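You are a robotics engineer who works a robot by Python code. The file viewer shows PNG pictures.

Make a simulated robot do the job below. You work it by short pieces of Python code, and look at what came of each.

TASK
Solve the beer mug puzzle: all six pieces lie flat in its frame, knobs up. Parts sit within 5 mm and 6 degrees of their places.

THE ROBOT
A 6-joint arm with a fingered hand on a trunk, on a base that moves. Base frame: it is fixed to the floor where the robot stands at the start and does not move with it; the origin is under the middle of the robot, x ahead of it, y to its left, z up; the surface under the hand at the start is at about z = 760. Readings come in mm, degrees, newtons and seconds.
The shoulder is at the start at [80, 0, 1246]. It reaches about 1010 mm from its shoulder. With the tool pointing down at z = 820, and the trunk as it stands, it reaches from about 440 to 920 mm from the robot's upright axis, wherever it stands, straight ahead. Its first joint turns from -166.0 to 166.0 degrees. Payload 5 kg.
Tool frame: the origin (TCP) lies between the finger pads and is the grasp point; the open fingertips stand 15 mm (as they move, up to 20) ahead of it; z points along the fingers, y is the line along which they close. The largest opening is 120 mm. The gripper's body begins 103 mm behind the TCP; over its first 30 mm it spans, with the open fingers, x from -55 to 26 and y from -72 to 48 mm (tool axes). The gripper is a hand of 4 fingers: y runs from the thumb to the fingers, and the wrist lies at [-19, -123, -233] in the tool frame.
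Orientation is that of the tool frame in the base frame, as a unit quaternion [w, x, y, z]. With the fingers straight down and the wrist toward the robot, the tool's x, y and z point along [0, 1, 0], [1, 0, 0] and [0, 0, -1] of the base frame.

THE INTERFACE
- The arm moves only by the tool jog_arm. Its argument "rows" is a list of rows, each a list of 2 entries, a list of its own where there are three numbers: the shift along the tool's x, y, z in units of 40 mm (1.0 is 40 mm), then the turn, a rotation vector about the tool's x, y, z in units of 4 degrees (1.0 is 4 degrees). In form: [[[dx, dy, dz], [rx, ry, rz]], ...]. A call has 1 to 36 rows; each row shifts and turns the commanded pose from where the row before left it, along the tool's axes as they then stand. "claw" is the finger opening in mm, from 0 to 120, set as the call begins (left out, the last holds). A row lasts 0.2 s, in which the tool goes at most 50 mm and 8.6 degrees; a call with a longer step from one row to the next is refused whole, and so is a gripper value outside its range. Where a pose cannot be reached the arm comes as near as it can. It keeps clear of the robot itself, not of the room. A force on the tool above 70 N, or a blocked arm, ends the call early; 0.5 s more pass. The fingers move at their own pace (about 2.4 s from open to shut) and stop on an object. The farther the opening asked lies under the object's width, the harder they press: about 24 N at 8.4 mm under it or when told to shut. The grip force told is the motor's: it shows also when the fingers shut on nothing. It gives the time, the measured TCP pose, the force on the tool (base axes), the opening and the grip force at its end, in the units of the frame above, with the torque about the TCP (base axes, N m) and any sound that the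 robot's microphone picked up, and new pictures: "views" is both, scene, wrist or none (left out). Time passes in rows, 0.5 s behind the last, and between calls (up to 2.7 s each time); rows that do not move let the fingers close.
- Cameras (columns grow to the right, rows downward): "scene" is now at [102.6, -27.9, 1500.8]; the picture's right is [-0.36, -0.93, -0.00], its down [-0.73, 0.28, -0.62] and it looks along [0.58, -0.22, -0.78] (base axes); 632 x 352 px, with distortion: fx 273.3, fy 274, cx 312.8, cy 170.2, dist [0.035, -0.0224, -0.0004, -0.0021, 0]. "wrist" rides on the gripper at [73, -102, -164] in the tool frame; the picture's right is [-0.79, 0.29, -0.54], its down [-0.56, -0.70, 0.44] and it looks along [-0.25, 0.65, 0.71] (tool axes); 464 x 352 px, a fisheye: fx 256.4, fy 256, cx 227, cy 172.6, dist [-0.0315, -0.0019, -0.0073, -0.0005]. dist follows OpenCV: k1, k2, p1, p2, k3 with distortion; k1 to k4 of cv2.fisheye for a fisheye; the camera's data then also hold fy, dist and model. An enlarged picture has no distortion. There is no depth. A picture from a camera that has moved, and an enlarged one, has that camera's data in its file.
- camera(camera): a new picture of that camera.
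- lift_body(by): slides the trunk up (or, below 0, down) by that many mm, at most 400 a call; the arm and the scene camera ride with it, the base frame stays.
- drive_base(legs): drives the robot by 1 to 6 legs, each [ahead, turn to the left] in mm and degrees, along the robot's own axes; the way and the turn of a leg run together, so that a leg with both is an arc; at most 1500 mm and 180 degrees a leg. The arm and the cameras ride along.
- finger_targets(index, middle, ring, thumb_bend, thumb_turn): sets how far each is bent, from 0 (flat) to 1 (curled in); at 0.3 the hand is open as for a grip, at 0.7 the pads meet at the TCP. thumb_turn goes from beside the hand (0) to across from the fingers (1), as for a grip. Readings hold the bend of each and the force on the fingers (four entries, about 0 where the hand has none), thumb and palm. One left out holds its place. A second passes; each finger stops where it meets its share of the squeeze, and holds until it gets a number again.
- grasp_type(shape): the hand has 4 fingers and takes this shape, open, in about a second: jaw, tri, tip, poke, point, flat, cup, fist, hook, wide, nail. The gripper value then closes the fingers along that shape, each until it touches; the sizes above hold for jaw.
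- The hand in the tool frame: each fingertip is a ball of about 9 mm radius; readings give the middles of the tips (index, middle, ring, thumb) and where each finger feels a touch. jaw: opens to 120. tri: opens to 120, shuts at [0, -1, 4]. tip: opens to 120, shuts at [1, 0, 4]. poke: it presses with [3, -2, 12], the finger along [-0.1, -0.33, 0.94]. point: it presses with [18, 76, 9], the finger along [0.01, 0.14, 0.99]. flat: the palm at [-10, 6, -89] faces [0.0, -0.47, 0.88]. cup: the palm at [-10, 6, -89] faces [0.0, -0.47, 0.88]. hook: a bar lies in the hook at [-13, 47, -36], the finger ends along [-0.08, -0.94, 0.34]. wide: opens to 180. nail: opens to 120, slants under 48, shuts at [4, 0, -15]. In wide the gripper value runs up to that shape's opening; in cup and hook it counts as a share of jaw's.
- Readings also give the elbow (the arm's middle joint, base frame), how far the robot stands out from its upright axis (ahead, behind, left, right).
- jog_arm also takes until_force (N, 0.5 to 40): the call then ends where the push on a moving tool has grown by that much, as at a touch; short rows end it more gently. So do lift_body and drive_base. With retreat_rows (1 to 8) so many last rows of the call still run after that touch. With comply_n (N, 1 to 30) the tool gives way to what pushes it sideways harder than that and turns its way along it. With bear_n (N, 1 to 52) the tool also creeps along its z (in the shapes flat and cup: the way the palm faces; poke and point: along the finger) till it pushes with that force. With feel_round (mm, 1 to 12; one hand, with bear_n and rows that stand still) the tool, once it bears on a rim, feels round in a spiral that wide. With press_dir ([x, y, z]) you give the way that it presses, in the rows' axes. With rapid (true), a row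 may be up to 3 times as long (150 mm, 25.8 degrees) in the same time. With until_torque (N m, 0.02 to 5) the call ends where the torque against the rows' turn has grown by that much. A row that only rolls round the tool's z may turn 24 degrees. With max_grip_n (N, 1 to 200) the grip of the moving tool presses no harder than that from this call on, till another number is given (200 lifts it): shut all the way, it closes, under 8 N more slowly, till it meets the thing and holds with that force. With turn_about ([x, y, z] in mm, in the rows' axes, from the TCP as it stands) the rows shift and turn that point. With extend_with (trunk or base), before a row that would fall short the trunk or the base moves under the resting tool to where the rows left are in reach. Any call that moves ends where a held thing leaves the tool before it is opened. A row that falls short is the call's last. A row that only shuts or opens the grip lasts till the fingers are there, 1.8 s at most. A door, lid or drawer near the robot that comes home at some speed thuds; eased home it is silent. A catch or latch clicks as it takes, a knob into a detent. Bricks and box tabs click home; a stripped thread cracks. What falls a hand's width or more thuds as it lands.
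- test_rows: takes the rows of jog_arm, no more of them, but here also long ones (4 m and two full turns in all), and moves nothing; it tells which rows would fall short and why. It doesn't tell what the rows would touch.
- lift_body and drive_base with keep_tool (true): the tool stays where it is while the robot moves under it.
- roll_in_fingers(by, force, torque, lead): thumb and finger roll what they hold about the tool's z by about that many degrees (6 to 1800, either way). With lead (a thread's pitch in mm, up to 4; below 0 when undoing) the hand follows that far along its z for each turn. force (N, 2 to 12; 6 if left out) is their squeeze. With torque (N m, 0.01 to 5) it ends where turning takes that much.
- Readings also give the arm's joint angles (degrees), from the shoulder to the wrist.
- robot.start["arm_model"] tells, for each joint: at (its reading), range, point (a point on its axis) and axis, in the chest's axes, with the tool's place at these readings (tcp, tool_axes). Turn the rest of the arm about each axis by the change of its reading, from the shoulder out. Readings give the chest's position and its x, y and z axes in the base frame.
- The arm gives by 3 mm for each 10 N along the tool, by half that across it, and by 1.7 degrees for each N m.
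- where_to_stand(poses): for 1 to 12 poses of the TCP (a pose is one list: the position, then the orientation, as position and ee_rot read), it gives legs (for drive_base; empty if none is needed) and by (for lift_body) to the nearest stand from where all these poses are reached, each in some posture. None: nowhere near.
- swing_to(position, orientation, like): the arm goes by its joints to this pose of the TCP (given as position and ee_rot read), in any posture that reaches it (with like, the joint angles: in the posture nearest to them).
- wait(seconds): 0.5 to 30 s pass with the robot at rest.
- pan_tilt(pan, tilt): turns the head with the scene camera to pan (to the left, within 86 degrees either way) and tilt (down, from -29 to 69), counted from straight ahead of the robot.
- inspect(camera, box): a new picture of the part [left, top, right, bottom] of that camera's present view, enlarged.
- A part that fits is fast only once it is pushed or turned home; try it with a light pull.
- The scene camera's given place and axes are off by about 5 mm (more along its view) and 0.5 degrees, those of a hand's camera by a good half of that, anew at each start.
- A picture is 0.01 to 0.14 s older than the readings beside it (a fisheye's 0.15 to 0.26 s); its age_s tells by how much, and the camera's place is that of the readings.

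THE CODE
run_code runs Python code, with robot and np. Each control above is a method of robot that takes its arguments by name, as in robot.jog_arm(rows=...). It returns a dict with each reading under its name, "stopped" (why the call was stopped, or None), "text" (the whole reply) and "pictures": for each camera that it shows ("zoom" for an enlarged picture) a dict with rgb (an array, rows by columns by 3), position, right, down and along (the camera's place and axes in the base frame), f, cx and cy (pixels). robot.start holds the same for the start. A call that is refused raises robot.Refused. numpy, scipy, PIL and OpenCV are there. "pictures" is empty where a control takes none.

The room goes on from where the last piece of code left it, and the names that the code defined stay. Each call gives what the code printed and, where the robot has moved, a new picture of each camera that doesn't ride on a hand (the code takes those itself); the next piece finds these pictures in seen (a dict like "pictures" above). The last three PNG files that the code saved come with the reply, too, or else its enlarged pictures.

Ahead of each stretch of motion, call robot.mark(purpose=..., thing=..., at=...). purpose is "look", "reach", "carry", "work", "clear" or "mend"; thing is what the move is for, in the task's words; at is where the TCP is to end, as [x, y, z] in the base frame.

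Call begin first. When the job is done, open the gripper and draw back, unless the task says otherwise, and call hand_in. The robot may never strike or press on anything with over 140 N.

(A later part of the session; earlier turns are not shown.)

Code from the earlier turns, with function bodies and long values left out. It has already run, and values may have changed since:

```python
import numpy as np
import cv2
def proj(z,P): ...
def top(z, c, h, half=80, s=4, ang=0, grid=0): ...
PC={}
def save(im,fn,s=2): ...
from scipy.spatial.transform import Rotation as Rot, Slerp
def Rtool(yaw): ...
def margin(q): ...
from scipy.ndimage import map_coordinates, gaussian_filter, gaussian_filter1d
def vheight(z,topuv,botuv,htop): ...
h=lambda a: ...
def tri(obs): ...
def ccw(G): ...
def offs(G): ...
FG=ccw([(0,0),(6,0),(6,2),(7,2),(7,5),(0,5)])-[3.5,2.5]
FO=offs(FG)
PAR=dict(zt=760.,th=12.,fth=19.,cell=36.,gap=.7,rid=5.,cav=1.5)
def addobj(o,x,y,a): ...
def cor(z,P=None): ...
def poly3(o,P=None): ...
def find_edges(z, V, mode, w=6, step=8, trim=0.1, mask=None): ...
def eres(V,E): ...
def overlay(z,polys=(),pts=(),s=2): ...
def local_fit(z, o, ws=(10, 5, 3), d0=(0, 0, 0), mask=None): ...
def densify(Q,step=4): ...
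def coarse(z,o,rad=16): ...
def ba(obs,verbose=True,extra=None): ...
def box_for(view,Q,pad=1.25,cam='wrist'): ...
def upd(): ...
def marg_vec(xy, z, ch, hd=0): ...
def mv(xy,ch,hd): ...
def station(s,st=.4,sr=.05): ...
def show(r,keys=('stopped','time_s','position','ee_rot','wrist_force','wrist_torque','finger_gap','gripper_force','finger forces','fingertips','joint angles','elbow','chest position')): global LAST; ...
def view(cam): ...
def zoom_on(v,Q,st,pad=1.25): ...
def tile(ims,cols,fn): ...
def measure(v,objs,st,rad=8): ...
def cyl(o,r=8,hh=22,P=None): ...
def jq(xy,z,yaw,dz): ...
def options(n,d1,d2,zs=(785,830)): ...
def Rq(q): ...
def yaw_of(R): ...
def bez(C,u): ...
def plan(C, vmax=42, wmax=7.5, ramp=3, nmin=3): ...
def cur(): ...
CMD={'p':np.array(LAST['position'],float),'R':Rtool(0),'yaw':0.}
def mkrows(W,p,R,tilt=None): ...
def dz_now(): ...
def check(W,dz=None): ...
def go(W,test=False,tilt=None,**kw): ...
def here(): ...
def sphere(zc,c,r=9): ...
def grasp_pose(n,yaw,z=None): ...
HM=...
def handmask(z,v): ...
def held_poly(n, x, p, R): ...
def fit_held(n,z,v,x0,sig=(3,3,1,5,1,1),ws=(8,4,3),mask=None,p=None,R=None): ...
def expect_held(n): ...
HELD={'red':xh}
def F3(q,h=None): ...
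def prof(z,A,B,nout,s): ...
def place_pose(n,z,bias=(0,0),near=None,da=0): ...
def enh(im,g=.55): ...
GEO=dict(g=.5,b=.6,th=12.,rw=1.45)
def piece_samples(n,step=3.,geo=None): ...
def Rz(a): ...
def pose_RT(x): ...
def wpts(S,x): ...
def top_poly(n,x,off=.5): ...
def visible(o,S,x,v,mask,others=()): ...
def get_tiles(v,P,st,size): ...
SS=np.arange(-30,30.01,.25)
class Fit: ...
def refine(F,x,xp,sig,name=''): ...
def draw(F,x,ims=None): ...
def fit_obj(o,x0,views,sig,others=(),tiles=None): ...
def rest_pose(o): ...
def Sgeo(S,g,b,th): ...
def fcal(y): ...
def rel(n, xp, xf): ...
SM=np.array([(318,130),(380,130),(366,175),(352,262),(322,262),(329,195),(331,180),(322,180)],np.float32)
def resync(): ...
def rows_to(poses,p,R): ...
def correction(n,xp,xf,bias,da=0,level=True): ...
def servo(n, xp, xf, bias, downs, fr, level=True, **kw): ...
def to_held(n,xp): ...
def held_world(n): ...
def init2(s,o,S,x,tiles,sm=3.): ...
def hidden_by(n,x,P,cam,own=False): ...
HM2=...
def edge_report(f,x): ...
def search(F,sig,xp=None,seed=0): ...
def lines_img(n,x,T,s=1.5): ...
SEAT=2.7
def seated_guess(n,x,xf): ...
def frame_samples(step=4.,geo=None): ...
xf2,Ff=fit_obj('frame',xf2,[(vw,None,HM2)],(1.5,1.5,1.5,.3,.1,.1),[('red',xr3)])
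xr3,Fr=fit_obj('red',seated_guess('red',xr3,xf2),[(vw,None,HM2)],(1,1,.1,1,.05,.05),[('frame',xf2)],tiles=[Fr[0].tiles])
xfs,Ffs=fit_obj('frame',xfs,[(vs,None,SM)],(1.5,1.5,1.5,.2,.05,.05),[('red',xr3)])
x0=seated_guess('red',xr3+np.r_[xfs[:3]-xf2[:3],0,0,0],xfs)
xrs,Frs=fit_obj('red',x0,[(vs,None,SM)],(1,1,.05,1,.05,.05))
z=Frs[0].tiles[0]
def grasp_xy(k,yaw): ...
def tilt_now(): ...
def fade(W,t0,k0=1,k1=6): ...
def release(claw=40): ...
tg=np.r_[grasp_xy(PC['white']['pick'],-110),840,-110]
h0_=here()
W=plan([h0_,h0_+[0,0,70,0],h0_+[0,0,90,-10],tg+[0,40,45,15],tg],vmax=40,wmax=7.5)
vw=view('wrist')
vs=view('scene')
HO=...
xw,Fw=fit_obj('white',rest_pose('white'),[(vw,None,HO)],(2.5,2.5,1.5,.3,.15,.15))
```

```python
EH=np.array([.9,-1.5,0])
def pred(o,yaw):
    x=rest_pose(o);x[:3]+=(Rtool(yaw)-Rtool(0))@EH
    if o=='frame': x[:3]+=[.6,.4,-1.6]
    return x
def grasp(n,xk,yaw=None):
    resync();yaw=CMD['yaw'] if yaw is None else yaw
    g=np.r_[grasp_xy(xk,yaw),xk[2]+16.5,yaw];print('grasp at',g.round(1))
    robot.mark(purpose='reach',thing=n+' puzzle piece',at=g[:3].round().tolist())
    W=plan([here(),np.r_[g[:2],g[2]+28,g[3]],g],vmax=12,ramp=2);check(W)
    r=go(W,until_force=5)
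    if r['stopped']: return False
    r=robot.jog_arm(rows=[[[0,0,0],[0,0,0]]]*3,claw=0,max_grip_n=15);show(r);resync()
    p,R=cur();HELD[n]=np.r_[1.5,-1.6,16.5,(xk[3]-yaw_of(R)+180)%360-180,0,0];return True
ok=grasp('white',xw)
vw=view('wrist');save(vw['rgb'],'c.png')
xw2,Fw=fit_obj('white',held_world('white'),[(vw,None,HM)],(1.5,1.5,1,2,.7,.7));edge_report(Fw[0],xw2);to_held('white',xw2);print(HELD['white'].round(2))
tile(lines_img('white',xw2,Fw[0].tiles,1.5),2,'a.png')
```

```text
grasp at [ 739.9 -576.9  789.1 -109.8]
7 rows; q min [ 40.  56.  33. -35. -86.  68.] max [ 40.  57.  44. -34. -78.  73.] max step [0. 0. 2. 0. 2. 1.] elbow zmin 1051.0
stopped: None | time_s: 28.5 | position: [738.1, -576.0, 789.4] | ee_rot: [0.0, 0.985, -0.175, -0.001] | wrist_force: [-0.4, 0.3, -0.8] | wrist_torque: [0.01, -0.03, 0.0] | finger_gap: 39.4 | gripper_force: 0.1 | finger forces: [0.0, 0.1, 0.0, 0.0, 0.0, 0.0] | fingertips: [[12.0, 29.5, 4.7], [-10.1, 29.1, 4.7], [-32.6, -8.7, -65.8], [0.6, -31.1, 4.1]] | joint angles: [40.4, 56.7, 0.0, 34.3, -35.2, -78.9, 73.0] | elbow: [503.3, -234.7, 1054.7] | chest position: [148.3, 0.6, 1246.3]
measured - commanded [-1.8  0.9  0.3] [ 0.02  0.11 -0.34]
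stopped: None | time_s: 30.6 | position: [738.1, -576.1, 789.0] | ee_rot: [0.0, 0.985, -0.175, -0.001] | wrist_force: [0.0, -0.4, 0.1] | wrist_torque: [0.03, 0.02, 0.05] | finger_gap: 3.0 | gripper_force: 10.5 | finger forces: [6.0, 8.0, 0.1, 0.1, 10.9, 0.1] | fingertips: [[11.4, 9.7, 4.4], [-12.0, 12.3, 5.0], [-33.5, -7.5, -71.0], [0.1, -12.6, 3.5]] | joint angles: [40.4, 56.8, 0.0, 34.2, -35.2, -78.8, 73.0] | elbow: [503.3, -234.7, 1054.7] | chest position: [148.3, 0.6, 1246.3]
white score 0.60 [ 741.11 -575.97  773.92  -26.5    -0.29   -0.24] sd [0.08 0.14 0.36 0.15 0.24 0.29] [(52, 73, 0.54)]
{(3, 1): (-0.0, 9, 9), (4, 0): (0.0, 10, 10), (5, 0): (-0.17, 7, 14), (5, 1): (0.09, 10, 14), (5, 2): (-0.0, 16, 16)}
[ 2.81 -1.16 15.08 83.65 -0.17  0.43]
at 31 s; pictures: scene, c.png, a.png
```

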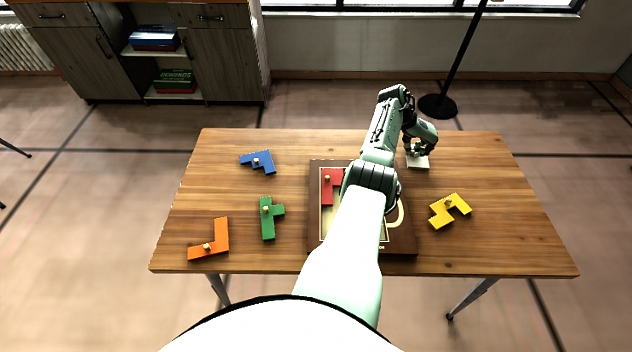

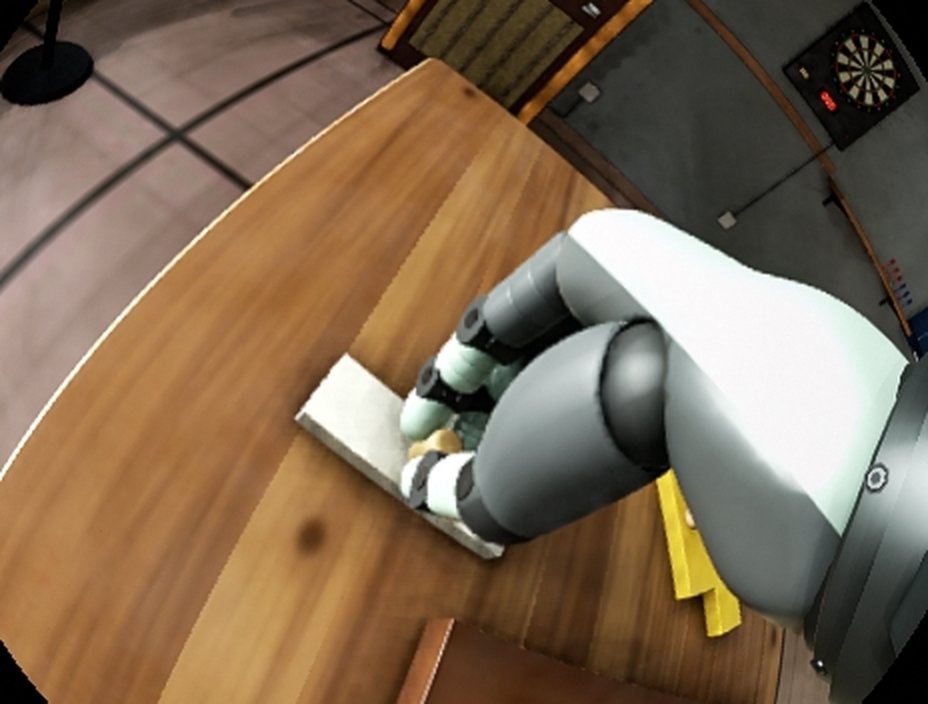

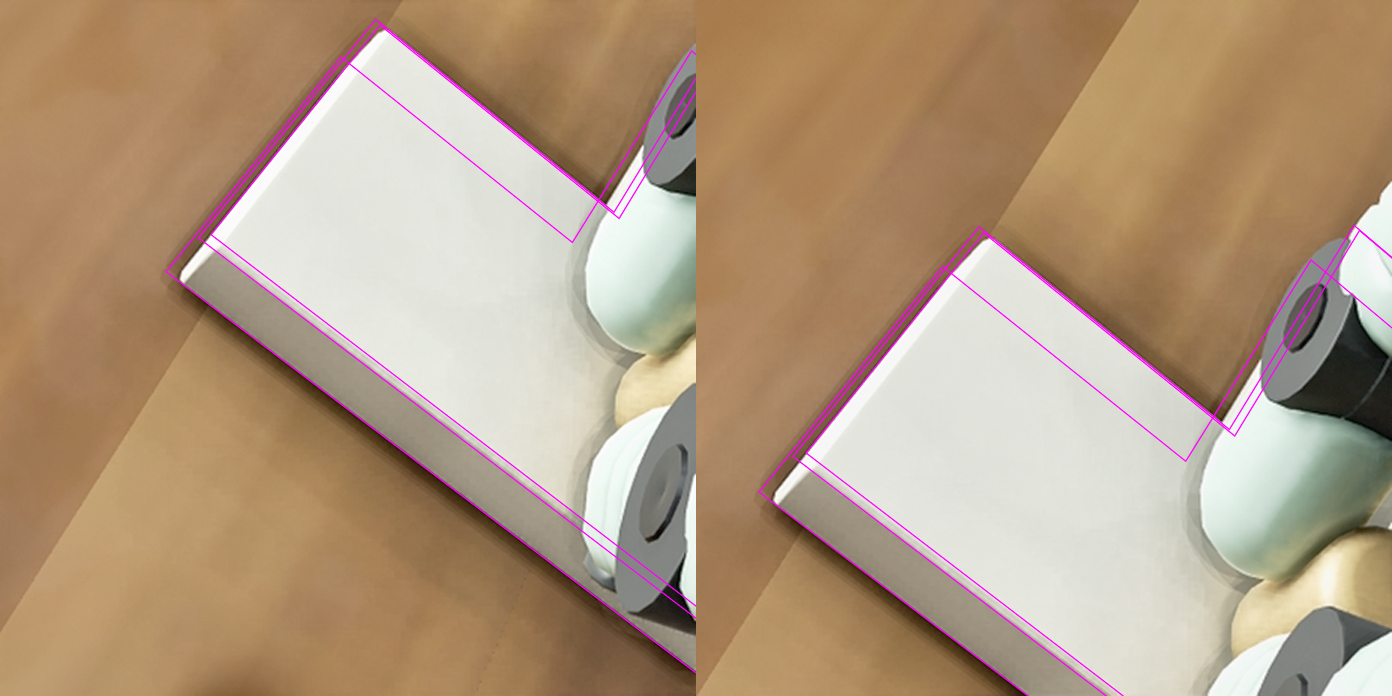

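```python
def slope(S,x,cam):
    R,t=pose_RT(x);c=(cam-t)@R;d=c-S[:,:3];return (d[:,0]*S[:,4]-d[:,1]*S[:,3])/d[:,2]
def visible(o,S,x,v,mask,others=()):
    vc=cor(v);cam=vc['position'];P=wpts(S,x);ok=np.ones(len(S),bool)
    if o!='frame':
        sl=slope(S,x,cam);k=S[:,6]
        ok&=np.where(k==0,(sl>-.3)|(sl<-1),np.where(k==1,(sl>-1)&~((sl>0)&(sl<.04)),sl>0))
        if v['cam']=='scene': ok&=~((k==0)&(sl>-1))
        ok&=~hidden_by(o,x,P,cam,True)
    for n,xo in others:
        if n!=o: ok&=~hidden_by(n,xo,P,cam)
    if mask is not None:
        uv=proj(vc,P); ok&=np.array([cv2.pointPolygonTest(mask,(float(a),float(b)),True)<-1 for a,b in uv])
    return ok
def line_w(f):
    if f.o=='frame': return np.ones(len(f.S))
    sl=slope(f.S,f.x0,cor(f.tiles[0])['position']);k=f.S[:,6]
    return np.where(k==2,1,np.where(k==1,np.where(sl<=0,1,.6),np.where(sl<-1,1,.25)))
def search(F,sig,xp=None,seed=0):
    rs=np.random.RandomState(seed);sig=np.array(sig,float);x0=F[0].x0;xp=x0 if xp is None else xp
    J=np.vstack([f.J for f in F]);G=np.vstack([f.G for f in F]);G=G/(G+18);ar=np.arange(len(G))[None]
    wt=[]
    for f in F:
        key=f.S[:,7]*10+f.S[:,6];wt+=list(line_w(f)*[1/np.sqrt(max(8,(key==k).sum())) for k in key])
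    wt=np.array(wt);wt/=wt.sum()
    def score(D,Gs):
        k=np.clip(np.round((D@J.T-SS[0])*4).astype(int),0,len(SS)-1)
        return Gs[ar,k]@wt-.002*(((D+x0-xp)/sig)**2).sum(1)
    D=rs.randn(30000,6)*sig+xp-x0;Ci=J.T@J/len(J)
    for bl in(6,4,3,2,1,.5,.3):
        Gs=gaussian_filter1d(G,bl*2,axis=1);sc=score(D,Gs);top_=D[np.argsort(-sc)[:300]]
        L=np.linalg.cholesky(np.linalg.inv(Ci*6/(bl*.8)**2+np.diag(4/sig**2)));s0_=score(top_,Gs)
        for it in range(20):
            Dn=top_+rs.randn(len(top_),6)@L.T;s1=score(Dn,Gs);b=s1>s0_;top_[b]=Dn[b];s0_[b]=s1[b]
        D=np.vstack([top_,np.repeat(top_,20,0)+2*rs.randn(6000,6)@L.T])
    sc=score(D,G);return x0+D[sc.argmax()],sc.max()
_pk=Fit.peaks
def pk2(s,x,w=2.):
    _pk(s,x,w);s.w=s.w*np.sqrt(line_w(s))
Fit.peaks=pk2
xw2,Fw=fit_obj('white',held_world('white'),[(vw,None,HM2)],(1.5,1.5,1.5,2,.7,.7));edge_report(Fw[0],xw2);to_held('white',xw2);print(HELD['white'].round(2))
tile(lines_img('white',xw2,Fw[0].tiles,1),3,'a.png')
def place_pose(n,hgt,bias=(0,0),near=None):
    pc=PC[n];x=HELD[n];yaw=PAR['framea']+90*pc['r']-x[3]; near=CMD['yaw']+pc['turn'] if near is None else near
    yaw=near+(yaw-near+180)%360-180;xf=pred('frame',yaw)
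    T=wpts(np.r_[(pc['kb']-[3.5,2.5])*36+bias,hgt][None],xf)[0]
    return np.r_[T-Rtool(yaw)@x[:3],yaw]
tg=place_pose('white',19,(-1.2,1.2),near=74);print(tg)
h1=here()+[0,0,150,0]
W=plan([h1,h1+[-40,60,-40,70],tg+[0,0,40,-35],tg+[0,0,25,0],tg],vmax=36,wmax=7.8,ramp=4);check(W,150);print(W[-8:].round())
```

```text
white score 0.71 [ 741.18 -575.78  774.6   -26.63    0.52   -0.22] sd [0.09 0.16 0.36 0.22 0.24 0.41] [(68, 81, 0.4)]
{(3, 1): (-0.0, 10, 10), (4, 0): (0.01, 10, 10), (5, 0): (0.04, 3, 15), (5, 1): (0.01, 17, 17), (5, 2): (-0.0, 28, 28)}
[ 2.8  -1.37 14.4  83.52  0.58  0.14]
[ 644.14194243 -370.86735716  814.48453587   75.13296255]
28 rows; q min [  40.   28.   35.  -35. -107. -123.] max [ 56.  56.  80.  37. -72.  73.] max step [1. 5. 8. 6. 3. 9.] elbow zmin 1054.0
[[ 656. -402.  855.   37.]
 [ 653. -394.  850.   45.]
 [ 650. -386.  845.   52.]
 [ 647. -380.  839.   60.]
 [ 645. -374.  832.   68.]
 [ 644. -371.  824.   73.]
 [ 644. -371.  816.   75.]
 [ 644. -371.  814.   75.]]
at 31 s; pictures: a.png
```

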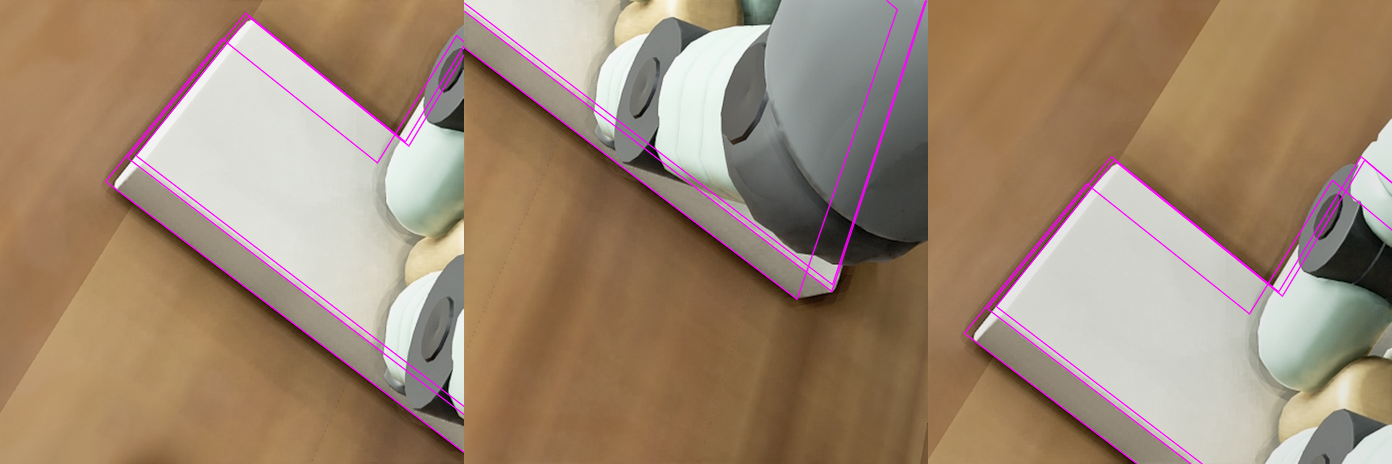

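```python
def _hb(n,x,P,cam,own=False):
    R,t=pose_RT(x);Pl=(P-t)@R;c=(cam-t)@R;poly=(PC[n]['G']*36.+PC[n]['O']*.6).astype(np.float32);out=np.zeros(len(P),bool)
    for k,q in enumerate(Pl):
        for h_ in((0,) if own else(0,-6,-12)):
            if q[2]<h_-1.5:
                u=q+(c-q)*(h_-q[2])/(c[2]-q[2])
                if cv2.pointPolygonTest(poly,(float(u[0]),float(u[1])),True)>(0 if own else -1.5): out[k]=True
        for h_ in(0,5,10,15,19):
            if q[2]<h_+1:
                u=q+(c-q)*(h_-q[2])/(c[2]-q[2])
                if np.hypot(u[0],u[1])<9.5: out[k]=True
    return out
xw2,Fw=fit_obj('white',held_world('white'),[(vw,None,HM2)],(1.5,1.5,1.5,2,.7,.7));edge_report(Fw[0],xw2);to_held('white',xw2);print(HELD['white'].round(2))
tile(lines_img('white',xw2,Fw[0].tiles,1),3,'a.png')
tg=place_pose('white',19,(-1.2,1.2),near=74);print(tg)
robot.mark(purpose='carry',thing='white puzzle piece',at=tg[:3].round().tolist())
r=robot.lift_body(by=150);show(r);resync();h1=here()
W=plan([h1,h1+[-40,60,-40,70],tg+[0,0,40,-35],tg+[0,0,25,0],tg],vmax=36,wmax=7.8,ramp=4)
go(W,test=True)
```

```text
white score 0.74 [ 739.94 -575.41  774.15  -26.22    0.23   -1.01] sd [0.09 0.13 0.3  0.11 0.19 0.22] [(75, 88, 0.36)]
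{(3, 1): (0.0, 10, 10), (4, 0): (0.09, 10, 10), (4, 2): (-0.02, 10, 10), (5, 0): (0.19, 2, 15), (5, 1): (0.0, 16, 16), (5, 2): (-0.0, 27, 27)}
[ 1.51 -1.29 14.85 83.93  0.58  0.98]
[ 642.872593   -370.61479569  814.93613647   74.72424324]
stopped: None | time_s: 33.0 | position: [739.1, -577.2, 938.3] | ee_rot: [0.0, 0.985, -0.175, -0.001] | wrist_force: [-0.9, -0.8, 0.0] | wrist_torque: [0.03, 0.01, 0.01] | finger_gap: 2.6 | gripper_force: 10.4 | finger forces: [5.3, 7.2, 0.0, 0.1, 10.6, 0.1] | fingertips: [[11.8, 9.8, 5.2], [-12.0, 12.3, 5.0], [-33.9, -4.7, -78.0], [0.1, -11.8, 3.8]] | joint angles: [40.4, 56.8, 0.0, 34.1, -35.2, -78.8, 73.1] | elbow: [502.1, -230.8, 1203.6] | chest position: [148.0, -0.5, 1395.9]
28 rows; q min [  40.   28.   34.  -35. -107. -123.] max [ 56.  57.  80.  37. -72.  73.] max step [1. 5. 8. 6. 3. 9.] elbow zmin 1055.0
every row is in reach
fingertips at the last pose, as now bent (base frame): [[632.0, -357.0, 810.0], [656.0, -362.0, 810.0], [673.0, -384.0, 893.0], [638.0, -382.0, 811.0]]
at 33 s; pictures: scene, a.png
```

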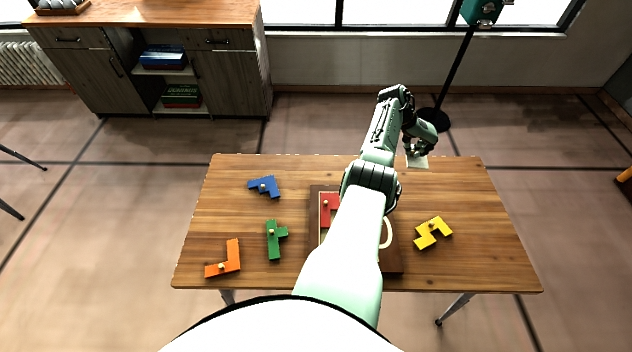

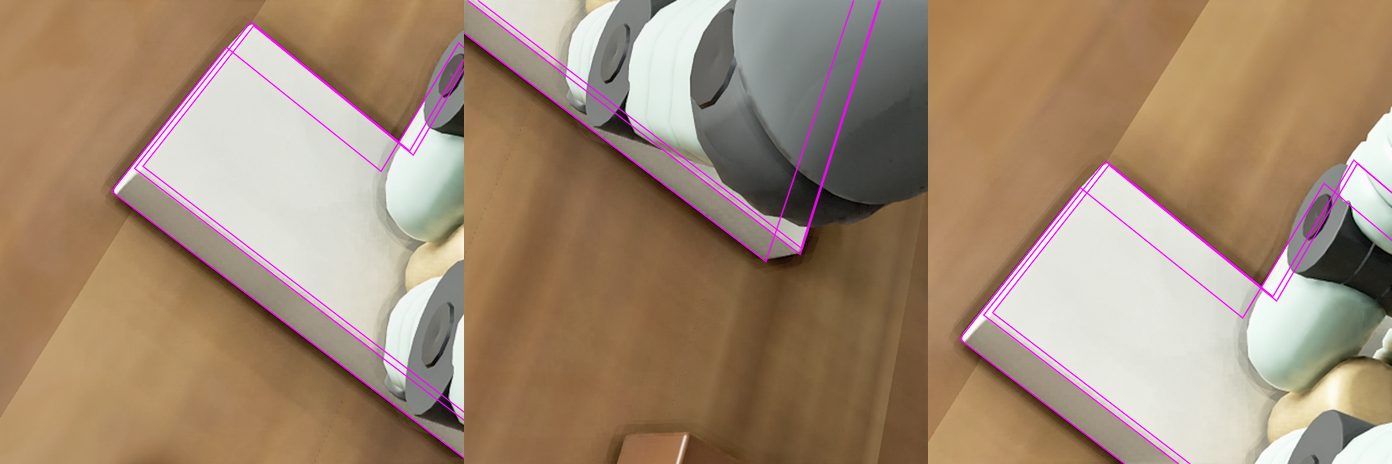

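```python
r=go(W)
vw=view('wrist');save(vw['rgb'],'c.png');vs=view('scene')
def placed_pose(n,xf):
    Rf,tf=pose_RT(xf);d=PLACED[n]
    return np.r_[tf+Rf@np.r_[(PC[n]['kb']-[3.5,2.5])*36+d[:2],SEAT],xf[3]+90*PC[n]['r']+d[3],xf[4],xf[5]]
PLACED={'red':np.array([0,.4,SEAT,-.4,0,0])}
xf0=pred('frame',CMD['yaw'])
oth=lambda xf:[(n,placed_pose(n,xf)) for n in PLACED]
xp,Fp=fit_obj('white',held_world('white'),[(vw,None,HM2)],(1,1,1,1.5,1.5,1.5));edge_report(Fp[0],xp)
xf,Ff=fit_obj('frame',xf0,[(vw,None,HM)],(2,2,1.5,.3,.15,.15),[('white',xp)]+oth(xf0));edge_report(Ff[0],xf);print(xf0.round(2))
print('rel',rel('white',xp,xf).round(2))
tile(lines_img('white',xp,Fp[0].tiles,1)+list(draw(Ff,xf).values()),3,'a.png')
```

```text
stopped: None | time_s: 38.9 | position: [641.2, -370.9, 813.9] | ee_rot: [0.0, 0.133, 0.991, 0.0] | wrist_force: [-0.1, 0.0, -0.6] | wrist_torque: [-0.02, 0.02, 0.03] | finger_gap: 2.7 | gripper_force: 10.3 | finger forces: [7.4, 11.1, 0.0, 0.0, 10.2, 0.0] | fingertips: [[10.7, 9.5, 3.9], [-12.0, 12.3, 5.0], [-33.9, -4.7, -78.0], [0.1, -11.8, 3.8]] | joint angles: [51.1, 42.0, 0.0, 42.5, 30.5, -105.9, -122.7] | elbow: [417.0, -233.2, 1120.1] | chest position: [147.5, -0.2, 1395.9]
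measured - commanded [-1.7 -0.3 -1. ] [ 0.    0.   -0.01]
white score 0.66 [ 641.58 -371.13  798.87  156.59   -1.54    2.24] sd [0.07 0.13 0.28 0.09 0.17 0.17] [(104, 110, 0.35)]
{(3, 1): (0.01, 10, 10), (4, 0): (0.03, 10, 10), (4, 1): (0.02, 10, 10), (4, 2): (-0.03, 9, 10), (5, 0): (-0.06, 13, 17), (5, 1): (0.03, 19, 20), (5, 2): (0.0, 32, 32)}
frame score 0.78 [ 634.74 -294.99  780.48  -21.39   -0.13   -0.03] sd [0.09 0.1  0.13 0.04 0.04 0.08] [(261, 261, 0.3)]
{(0, 3): (0.12, 44, 44), (0, 4): (-0.1, 55, 55), (1, 3): (0.02, 2, 2), (1, 4): (-0.11, 2, 2), (4, 3): (0.03, 39, 39), (4, 4): (-0.03, 27, 27), (5, 3): (0.09, 46, 46), (5, 4): (-0.1, 46, 46)}
[ 634.43 -292.85  781.09  -21.35    0.      0.  ]
rel [-1.84  3.56 18.21 -2.02 -2.14  1.59]
at 39 s; pictures: scene, c.png, a.png
```

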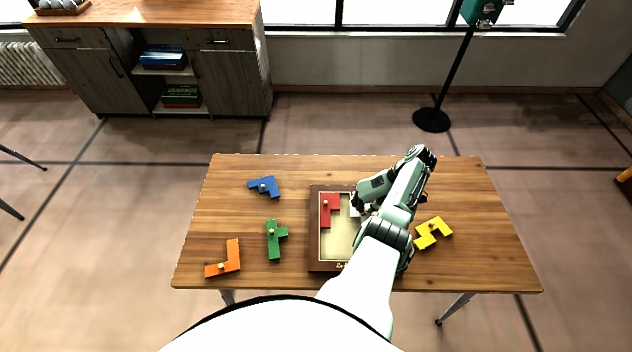

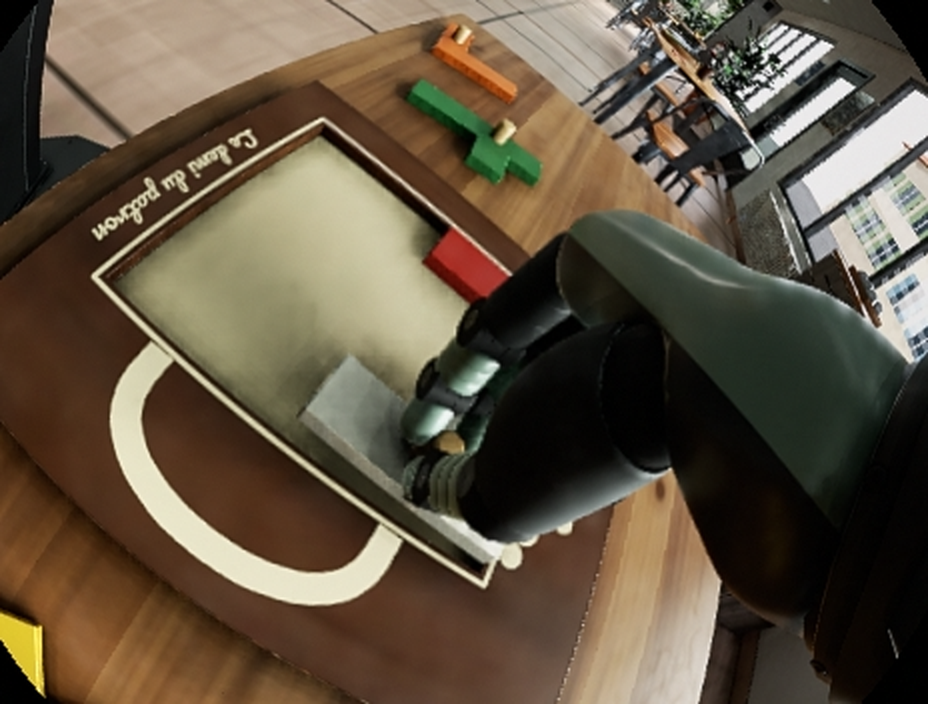

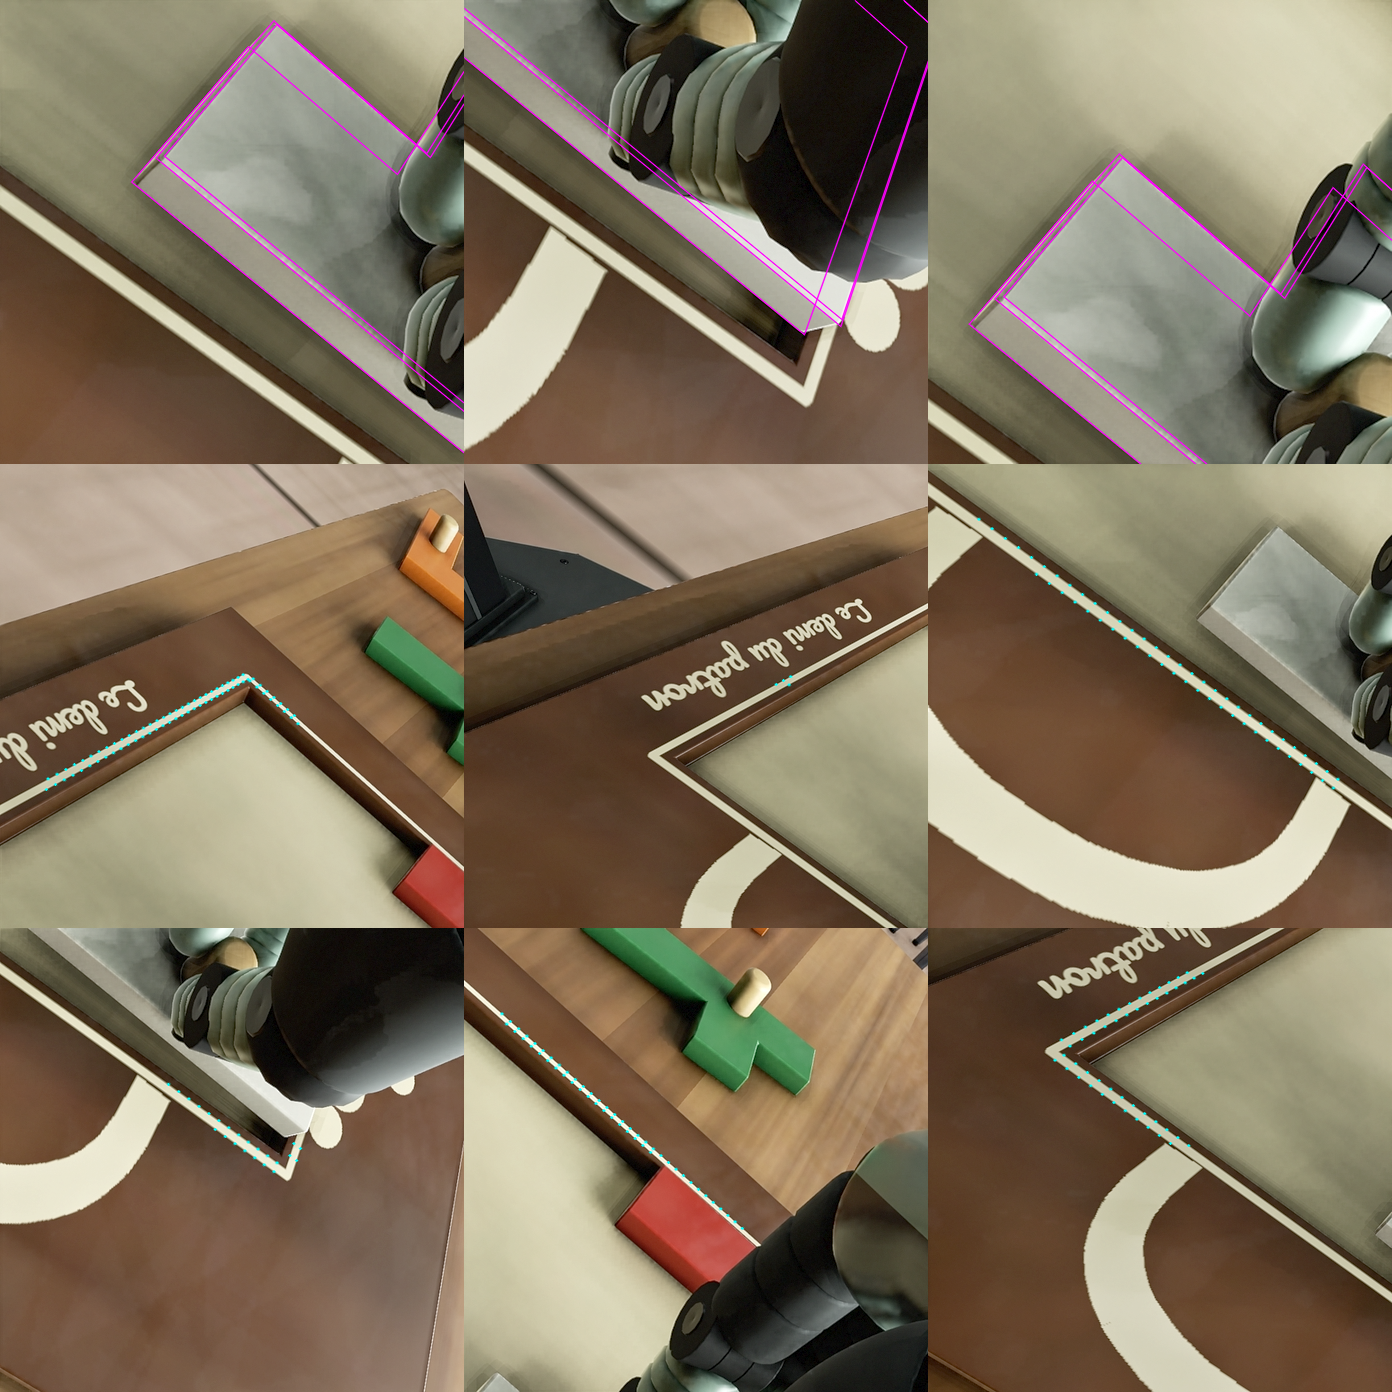

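```python
def downs_for(h):
    D=h-SEAT+.8;d=[.5,1.5,3]
    while d[-1]<D-4.5: d.append(d[-1]+2)
    k=int(np.ceil((D-d[-1])/1.1));return d+list(np.linspace(d[-1],D,k+1)[1:])
def check_seated(n,xf,mask=None,sig=(1.2,1.2,.25,1,.2,.2)):
    global vw,Fp,Ff
    vw=view('wrist');x0=held_world(n)
    xf,Ff=fit_obj('frame',xf,[(vw,None,HM)],(2,2,1.5,.3,.15,.15),[(n,x0)]+oth(xf))
    xp,Fp=fit_obj(n,seated_guess(n,x0,xf),[(vw,None,HM2)],sig,[('frame',xf)]+oth(xf));edge_report(Fp[0],xp)
    print('rel',rel(n,xp,xf).round(2),'by the hand',rel(n,x0,xf).round(2));tile(lines_img(n,xp,Fp[0].tiles,1),3,'a.png');return xp,xf
to_held('white',xp)
r=servo('white',xp,xf,(-.1,.1),downs_for(rel('white',xp,xf)[2]),[.3,.7,1],until_force=3)
xp,xf=check_seated('white',xf)
```

```text
correction [ 0.36 -3.85  0.01] [ 1.45 -2.24  2.02]
stopped: stopped in row 12: the force on the tool changed by as much as was asked; the commanded pose now lies on the row's line, as far along as the tool got | time_s: 41.9 | position: [640.8, -374.0, 800.5] | ee_rot: [0.019, 0.114, 0.993, 0.013] | wrist_force: [-0.3, -0.2, 1.1] | wrist_torque: [0.01, 0.02, 0.0] | finger_gap: 2.7 | gripper_force: 10.8 | finger forces: [8.4, 11.2, 0.0, 0.0, 10.1, 0.0] | fingertips: [[10.5, 9.3, 5.1], [-12.0, 12.3, 5.0], [-33.9, -4.7, -78.0], [0.1, -11.8, 3.8]] | joint angles: [51.9, 45.0, 0.0, 33.7, 31.1, -102.2, -129.1] | elbow: [421.4, -247.7, 1132.6] | chest position: [147.6, -0.1, 1395.9]
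moved [ -0.4  -3.1 -13.4] asked [ -0.2  -4.3 -16.3] turned [ 1.19 -2.36  2.19]
frame score 0.78 [ 634.44 -294.87  783.06  -21.33   -0.02    0.08] sd [0.09 0.12 0.13 0.04 0.04 0.08] [(248, 248, 0.29)]
white score 0.64 [ 642.32 -374.98  785.84  158.77    0.16    0.12] sd [0.07 0.15 0.25 0.09 0.15 0.14] [(71, 72, 0.42)]
{(3, 1): (-0.01, 9, 9), (4, 0): (0.01, 10, 10), (4, 1): (-0.0, 10, 10), (4, 2): (-0.01, 9, 9), (5, 0): (-0.01, 15, 16), (5, 1): (0.01, 18, 18)}
rel [0.47 0.25 2.77 0.1  0.16 0.1 ] by the hand [-0.41  1.06  2.42  0.1  -0.26 -0.36]
at 42 s; pictures: scene, a.png
```

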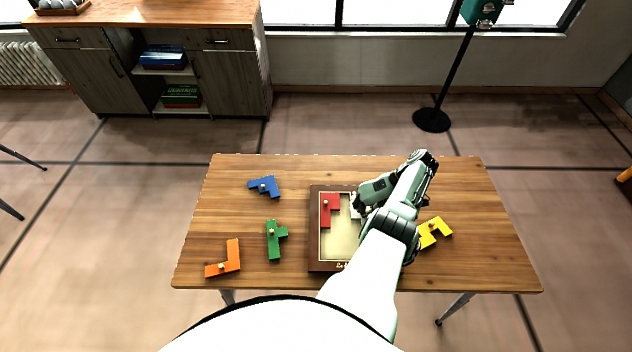

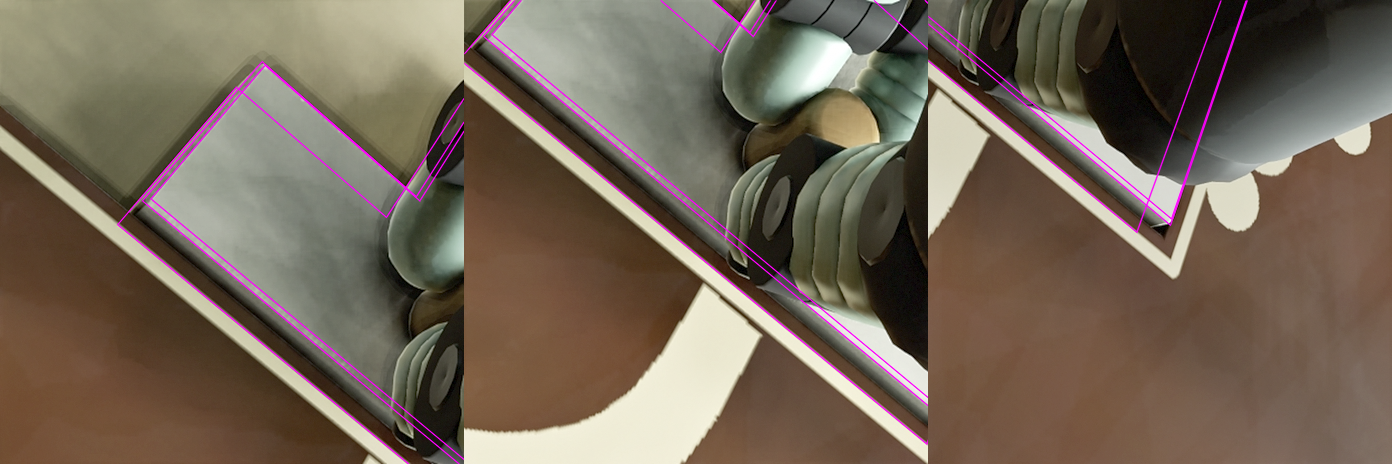

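```python
PLACED['white']=rel('white',xp,xf)
options('yellow',150,150)
def to_hover(n,yaw,last,lift=70,hz=842,mid=None,test=False):
    resync();tg=np.r_[grasp_xy(pred(n,yaw),yaw),hz,yaw];h0_=here();d=tg-h0_
    C=[h0_,h0_+[0,0,lift*.7,0],h0_+[d[0]*.15,d[1]*.15,lift,d[3]*.25],tg+[-d[0]*.15,-d[1]*.15,30,-d[3]*.1],tg]
    W=plan(C,vmax=40,wmax=7.8);print(W[:5].round().tolist())
    rows,_,_=mkrows(W,CMD['p'],CMD['R'],fade(W,tilt_now()));check(W);t=robot.test_rows(rows=rows)['text'];print(t.split('\n')[0])
    if test or not t.startswith('every row'): return False
    robot.mark(purpose='clear',thing=last+' puzzle piece',at=h0_[:3].round().tolist());release(36)
    robot.mark(purpose='reach',thing=n+' puzzle piece',at=tg[:3].round().tolist())
    go(W,tilt=fade(W,tilt_now()));return True
if to_hover('yellow',0,'white',lift=55):
    vw=view('wrist');save(vw['rgb'],'c.png');vs=view('scene')
    xk,Fw=fit_obj('yellow',pred('yellow',0),[(vw,None,HO)],(2.5,2.5,1.5,.3,.15,.15));print(pred('yellow',0).round(2));edge_report(Fw[0],xk)
    tile(lines_img('yellow',xk,Fw[0].tiles,1),3,'a.png')
```

```text
yellow 150 150 turn -117 margin 10.2 yaw -2 ok (-10, 4) [ 73.  37.  47.  36. -74. -78.] [ 31.   5.  97. -37. -99.  81.]
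[[641.0, -374.0, 803.0, 77.0], [638.0, -378.0, 820.0, 74.0], [631.0, -392.0, 834.0, 68.0], [622.0, -407.0, 842.0, 61.0], [612.0, -424.0, 848.0, 54.0]]
14 rows; q min [  51.   36.   35.   29. -107. -127.] max [ 73.  45.  61.  37. -83. -74.] max step [2. 2. 7. 2. 4. 6.] elbow zmin 1089.0
every row is in reach
stopped: None | time_s: 43.5 | finger_gap: 34.9 | wrist_force: [0.0, -0.1, 0.2] | position: [640.8, -374.0, 800.3]
stopped: None | time_s: 46.6 | position: [528.8, -566.6, 841.1] | ee_rot: [-0.003, 0.708, 0.706, -0.001] | wrist_force: [0.1, 0.0, 0.5] | wrist_torque: [0.02, 0.01, 0.0] | finger_gap: 35.2 | gripper_force: 0.0 | finger forces: [0.1, 0.0, 0.0, 0.0, 0.0, 0.0] | fingertips: [[10.9, 26.2, 5.2], [-11.0, 27.4, 3.3], [-33.1, -8.6, -66.7], [-0.9, -27.5, 4.2]] | joint angles: [73.0, 36.5, 0.0, 57.5, 35.0, -83.2, -73.6] | elbow: [304.0, -259.7, 1090.4] | chest position: [147.8, -0.5, 1395.9]
measured - commanded [-0.3  1.1 -0.9] [ 0.16  0.32 -0.16]
yellow score 0.62 [ 526.85 -567.34  771.99    5.13   -0.21    0.26] sd [0.04 0.04 0.12 0.04 0.13 0.14] [(243, 264, 0.31)]
[ 527.3  -566.48  772.73    5.8     0.      0.  ]
{(0, 1): (0.01, 10, 10), (1, 0): (-0.0, 10, 10), (1, 1): (-0.07, 10, 10), (2, 0): (-0.01, 22, 22), (2, 1): (0.02, 16, 22), (2, 2): (0.04, 22, 22), (3, 0): (-0.03, 10, 10), (3, 1): (-0.03, 10, 10), (4, 0): (-0.12, 9, 9), (4, 1): (0.01, 8, 9), (4, 2): (0.03, 11, 11), (5, 0): (-0.11, 8, 8), (5, 1): (0.06, 9, 9), (5, 2): (0.04, 10, 10), (6, 0): (-0.03, 10, 10), (6, 1): (-0.09, 2, 10), (6, 2): (0.06, 10, 10), (7, 1): (-0.03, 7, 7), (8, 1): (0.05, 25, 25), (9, 0): (-0.06, 10, 10), (9, 1): (-0.06, 4, 10), (9, 2): (0.01, 10, 10)}
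at 47 s; pictures: scene, c.png, a.png
```

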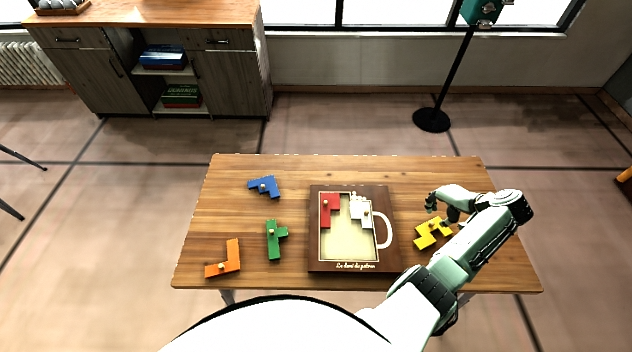

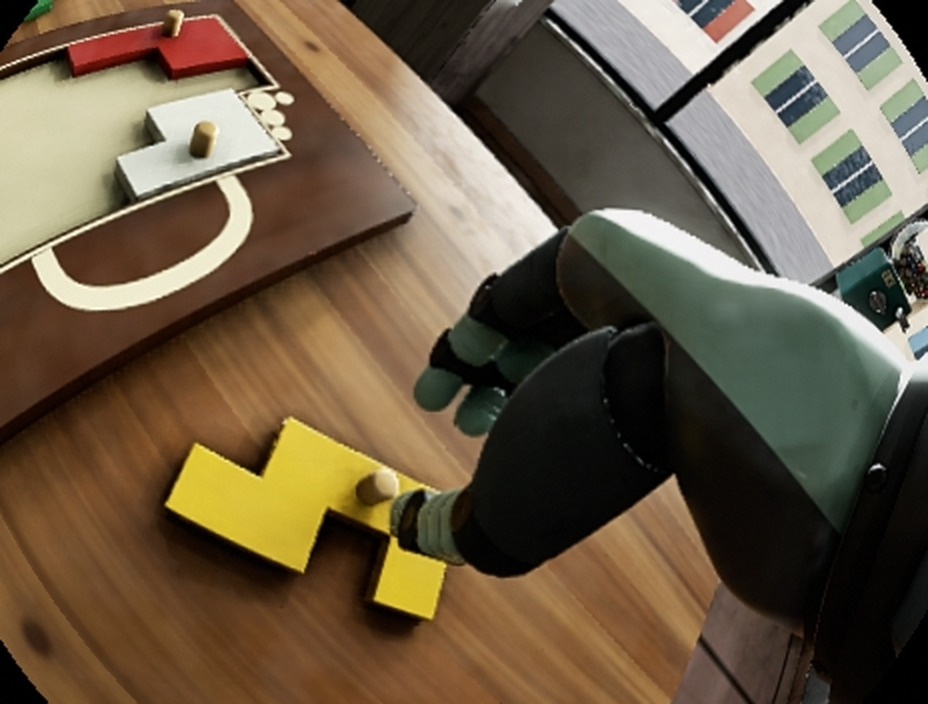

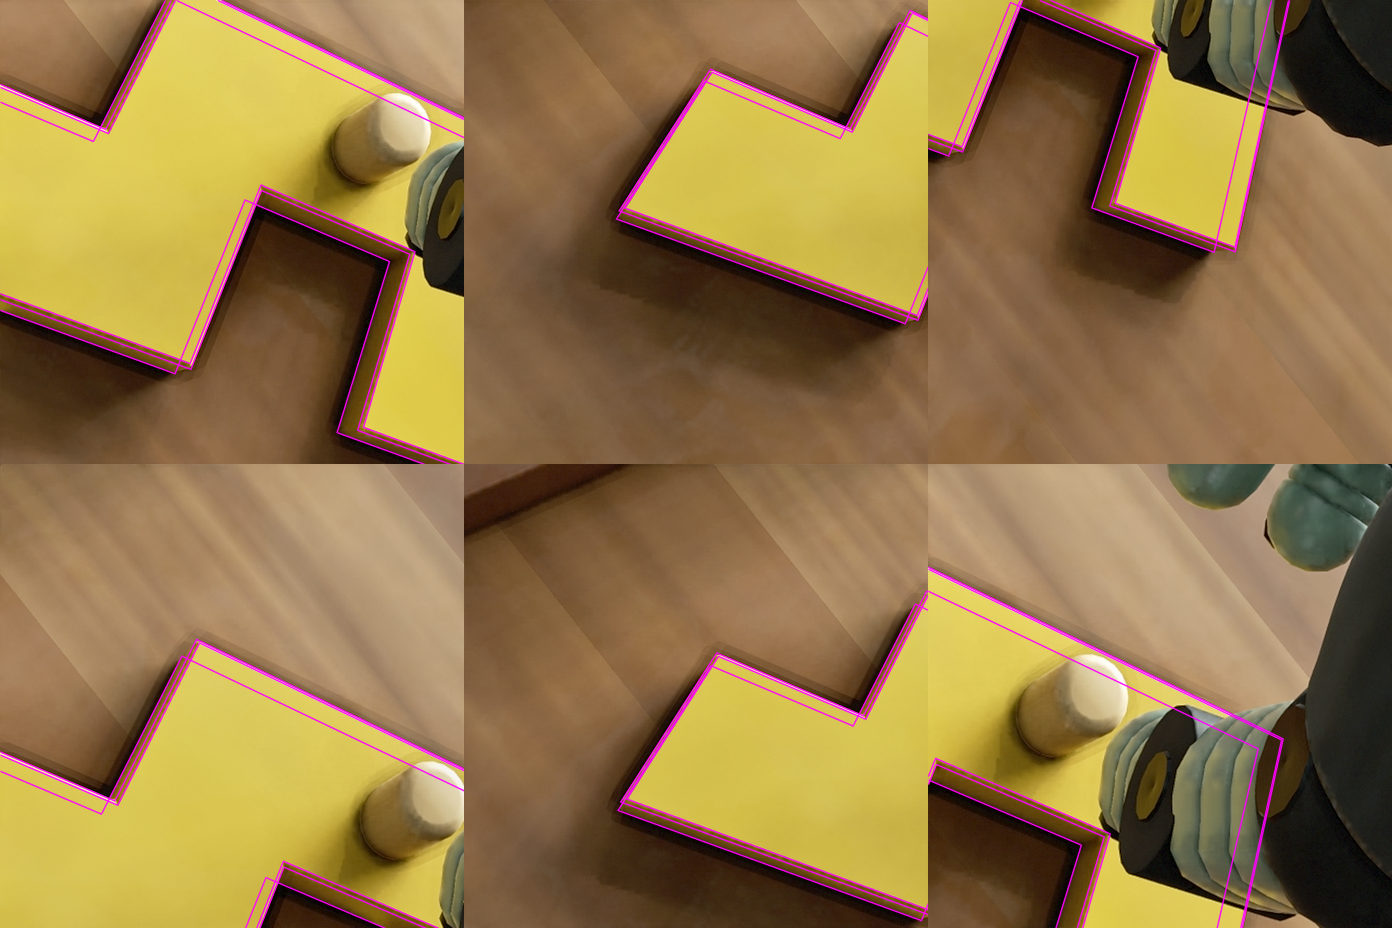

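```python
def survey(v,mask,xf0,names=None,upd_=True,fn='b.png'):
    xf,Ff=fit_obj('frame',xf0,[(v,None,mask)],(2,2,2,.4,.25,.25) if v['cam']=='wrist' else (1.5,1.5,1.5,.2,.08,.08),oth(xf0));out={};ims=[]
    for n in names or PLACED:
        xp,Fp=fit_obj(n,placed_pose(n,xf),[(v,None,mask)],(.6,.6,.1,.5,.05,.05),[('frame',xf)]+oth(xf));out[n]=rel(n,xp,xf);print('   ',v['cam'],n,'rel',out[n].round(2))
        ims+=lines_img(n,xp,Fp[0].tiles[:1],1)
    if fn: tile(ims,2,fn)
    return xf,out
xfs,rs_=survey(vs,None,xfs)
xfw,rw_=survey(vw,HO,pred('frame',0),fn='a.png')
z=zoom_on(vs,poly3('frame'),None,1.1);save(top(cor(z),xfs,xfs[2]+SEAT,140,3.5,xfs[3]),'c.png',1)
```

```text
frame score 0.82 [ 634.19 -290.5   781.52  -21.29   -0.     -0.18] sd [0.17 0.12 0.4  0.03 0.07 0.07] [(407, 407, 0.16)]
red score 0.66 [ 728.41 -250.04  784.52  -21.9     0.     -0.16] sd [0.09 0.08 0.1  0.08 0.05 0.05] [(106, 106, 0.5)]
    scene red rel [ 1.09 -0.08  2.71 -0.61 -0.    0.02]
white score 0.73 [ 642.31 -370.8   784.24  158.81    0.     -0.16] sd [0.1  0.07 0.1  0.09 0.05 0.06] [(158, 160, 0.35)]
    scene white rel [ 0.73  0.14  2.69  0.1  -0.01  0.02]
frame score 0.78 [ 636.91 -293.37  779.8   -22.02   -0.22    0.18] sd [0.13 0.25 0.26 0.07 0.05 0.09] [(284, 286, 0.17)]
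red score 0.59 [ 731.57 -254.31  782.48  -22.69   -0.23   -0.18] sd [0.41 0.33 0.31 0.18 0.05 0.14] [(215, 253, 0.63)]
    wrist red rel [ 1.11 -0.32  3.12 -0.67  0.13 -0.33]
white score 0.65 [ 643.67 -373.68  782.84  158.13   -0.22    0.16] sd [0.11 0.08 0.1  0.08 0.04 0.05] [(159, 177, 0.29)]
    wrist white rel [ 0.37  0.06  2.75  0.15  0.01 -0.02]
at 47 s; pictures: b.png, a.png, c.png
```

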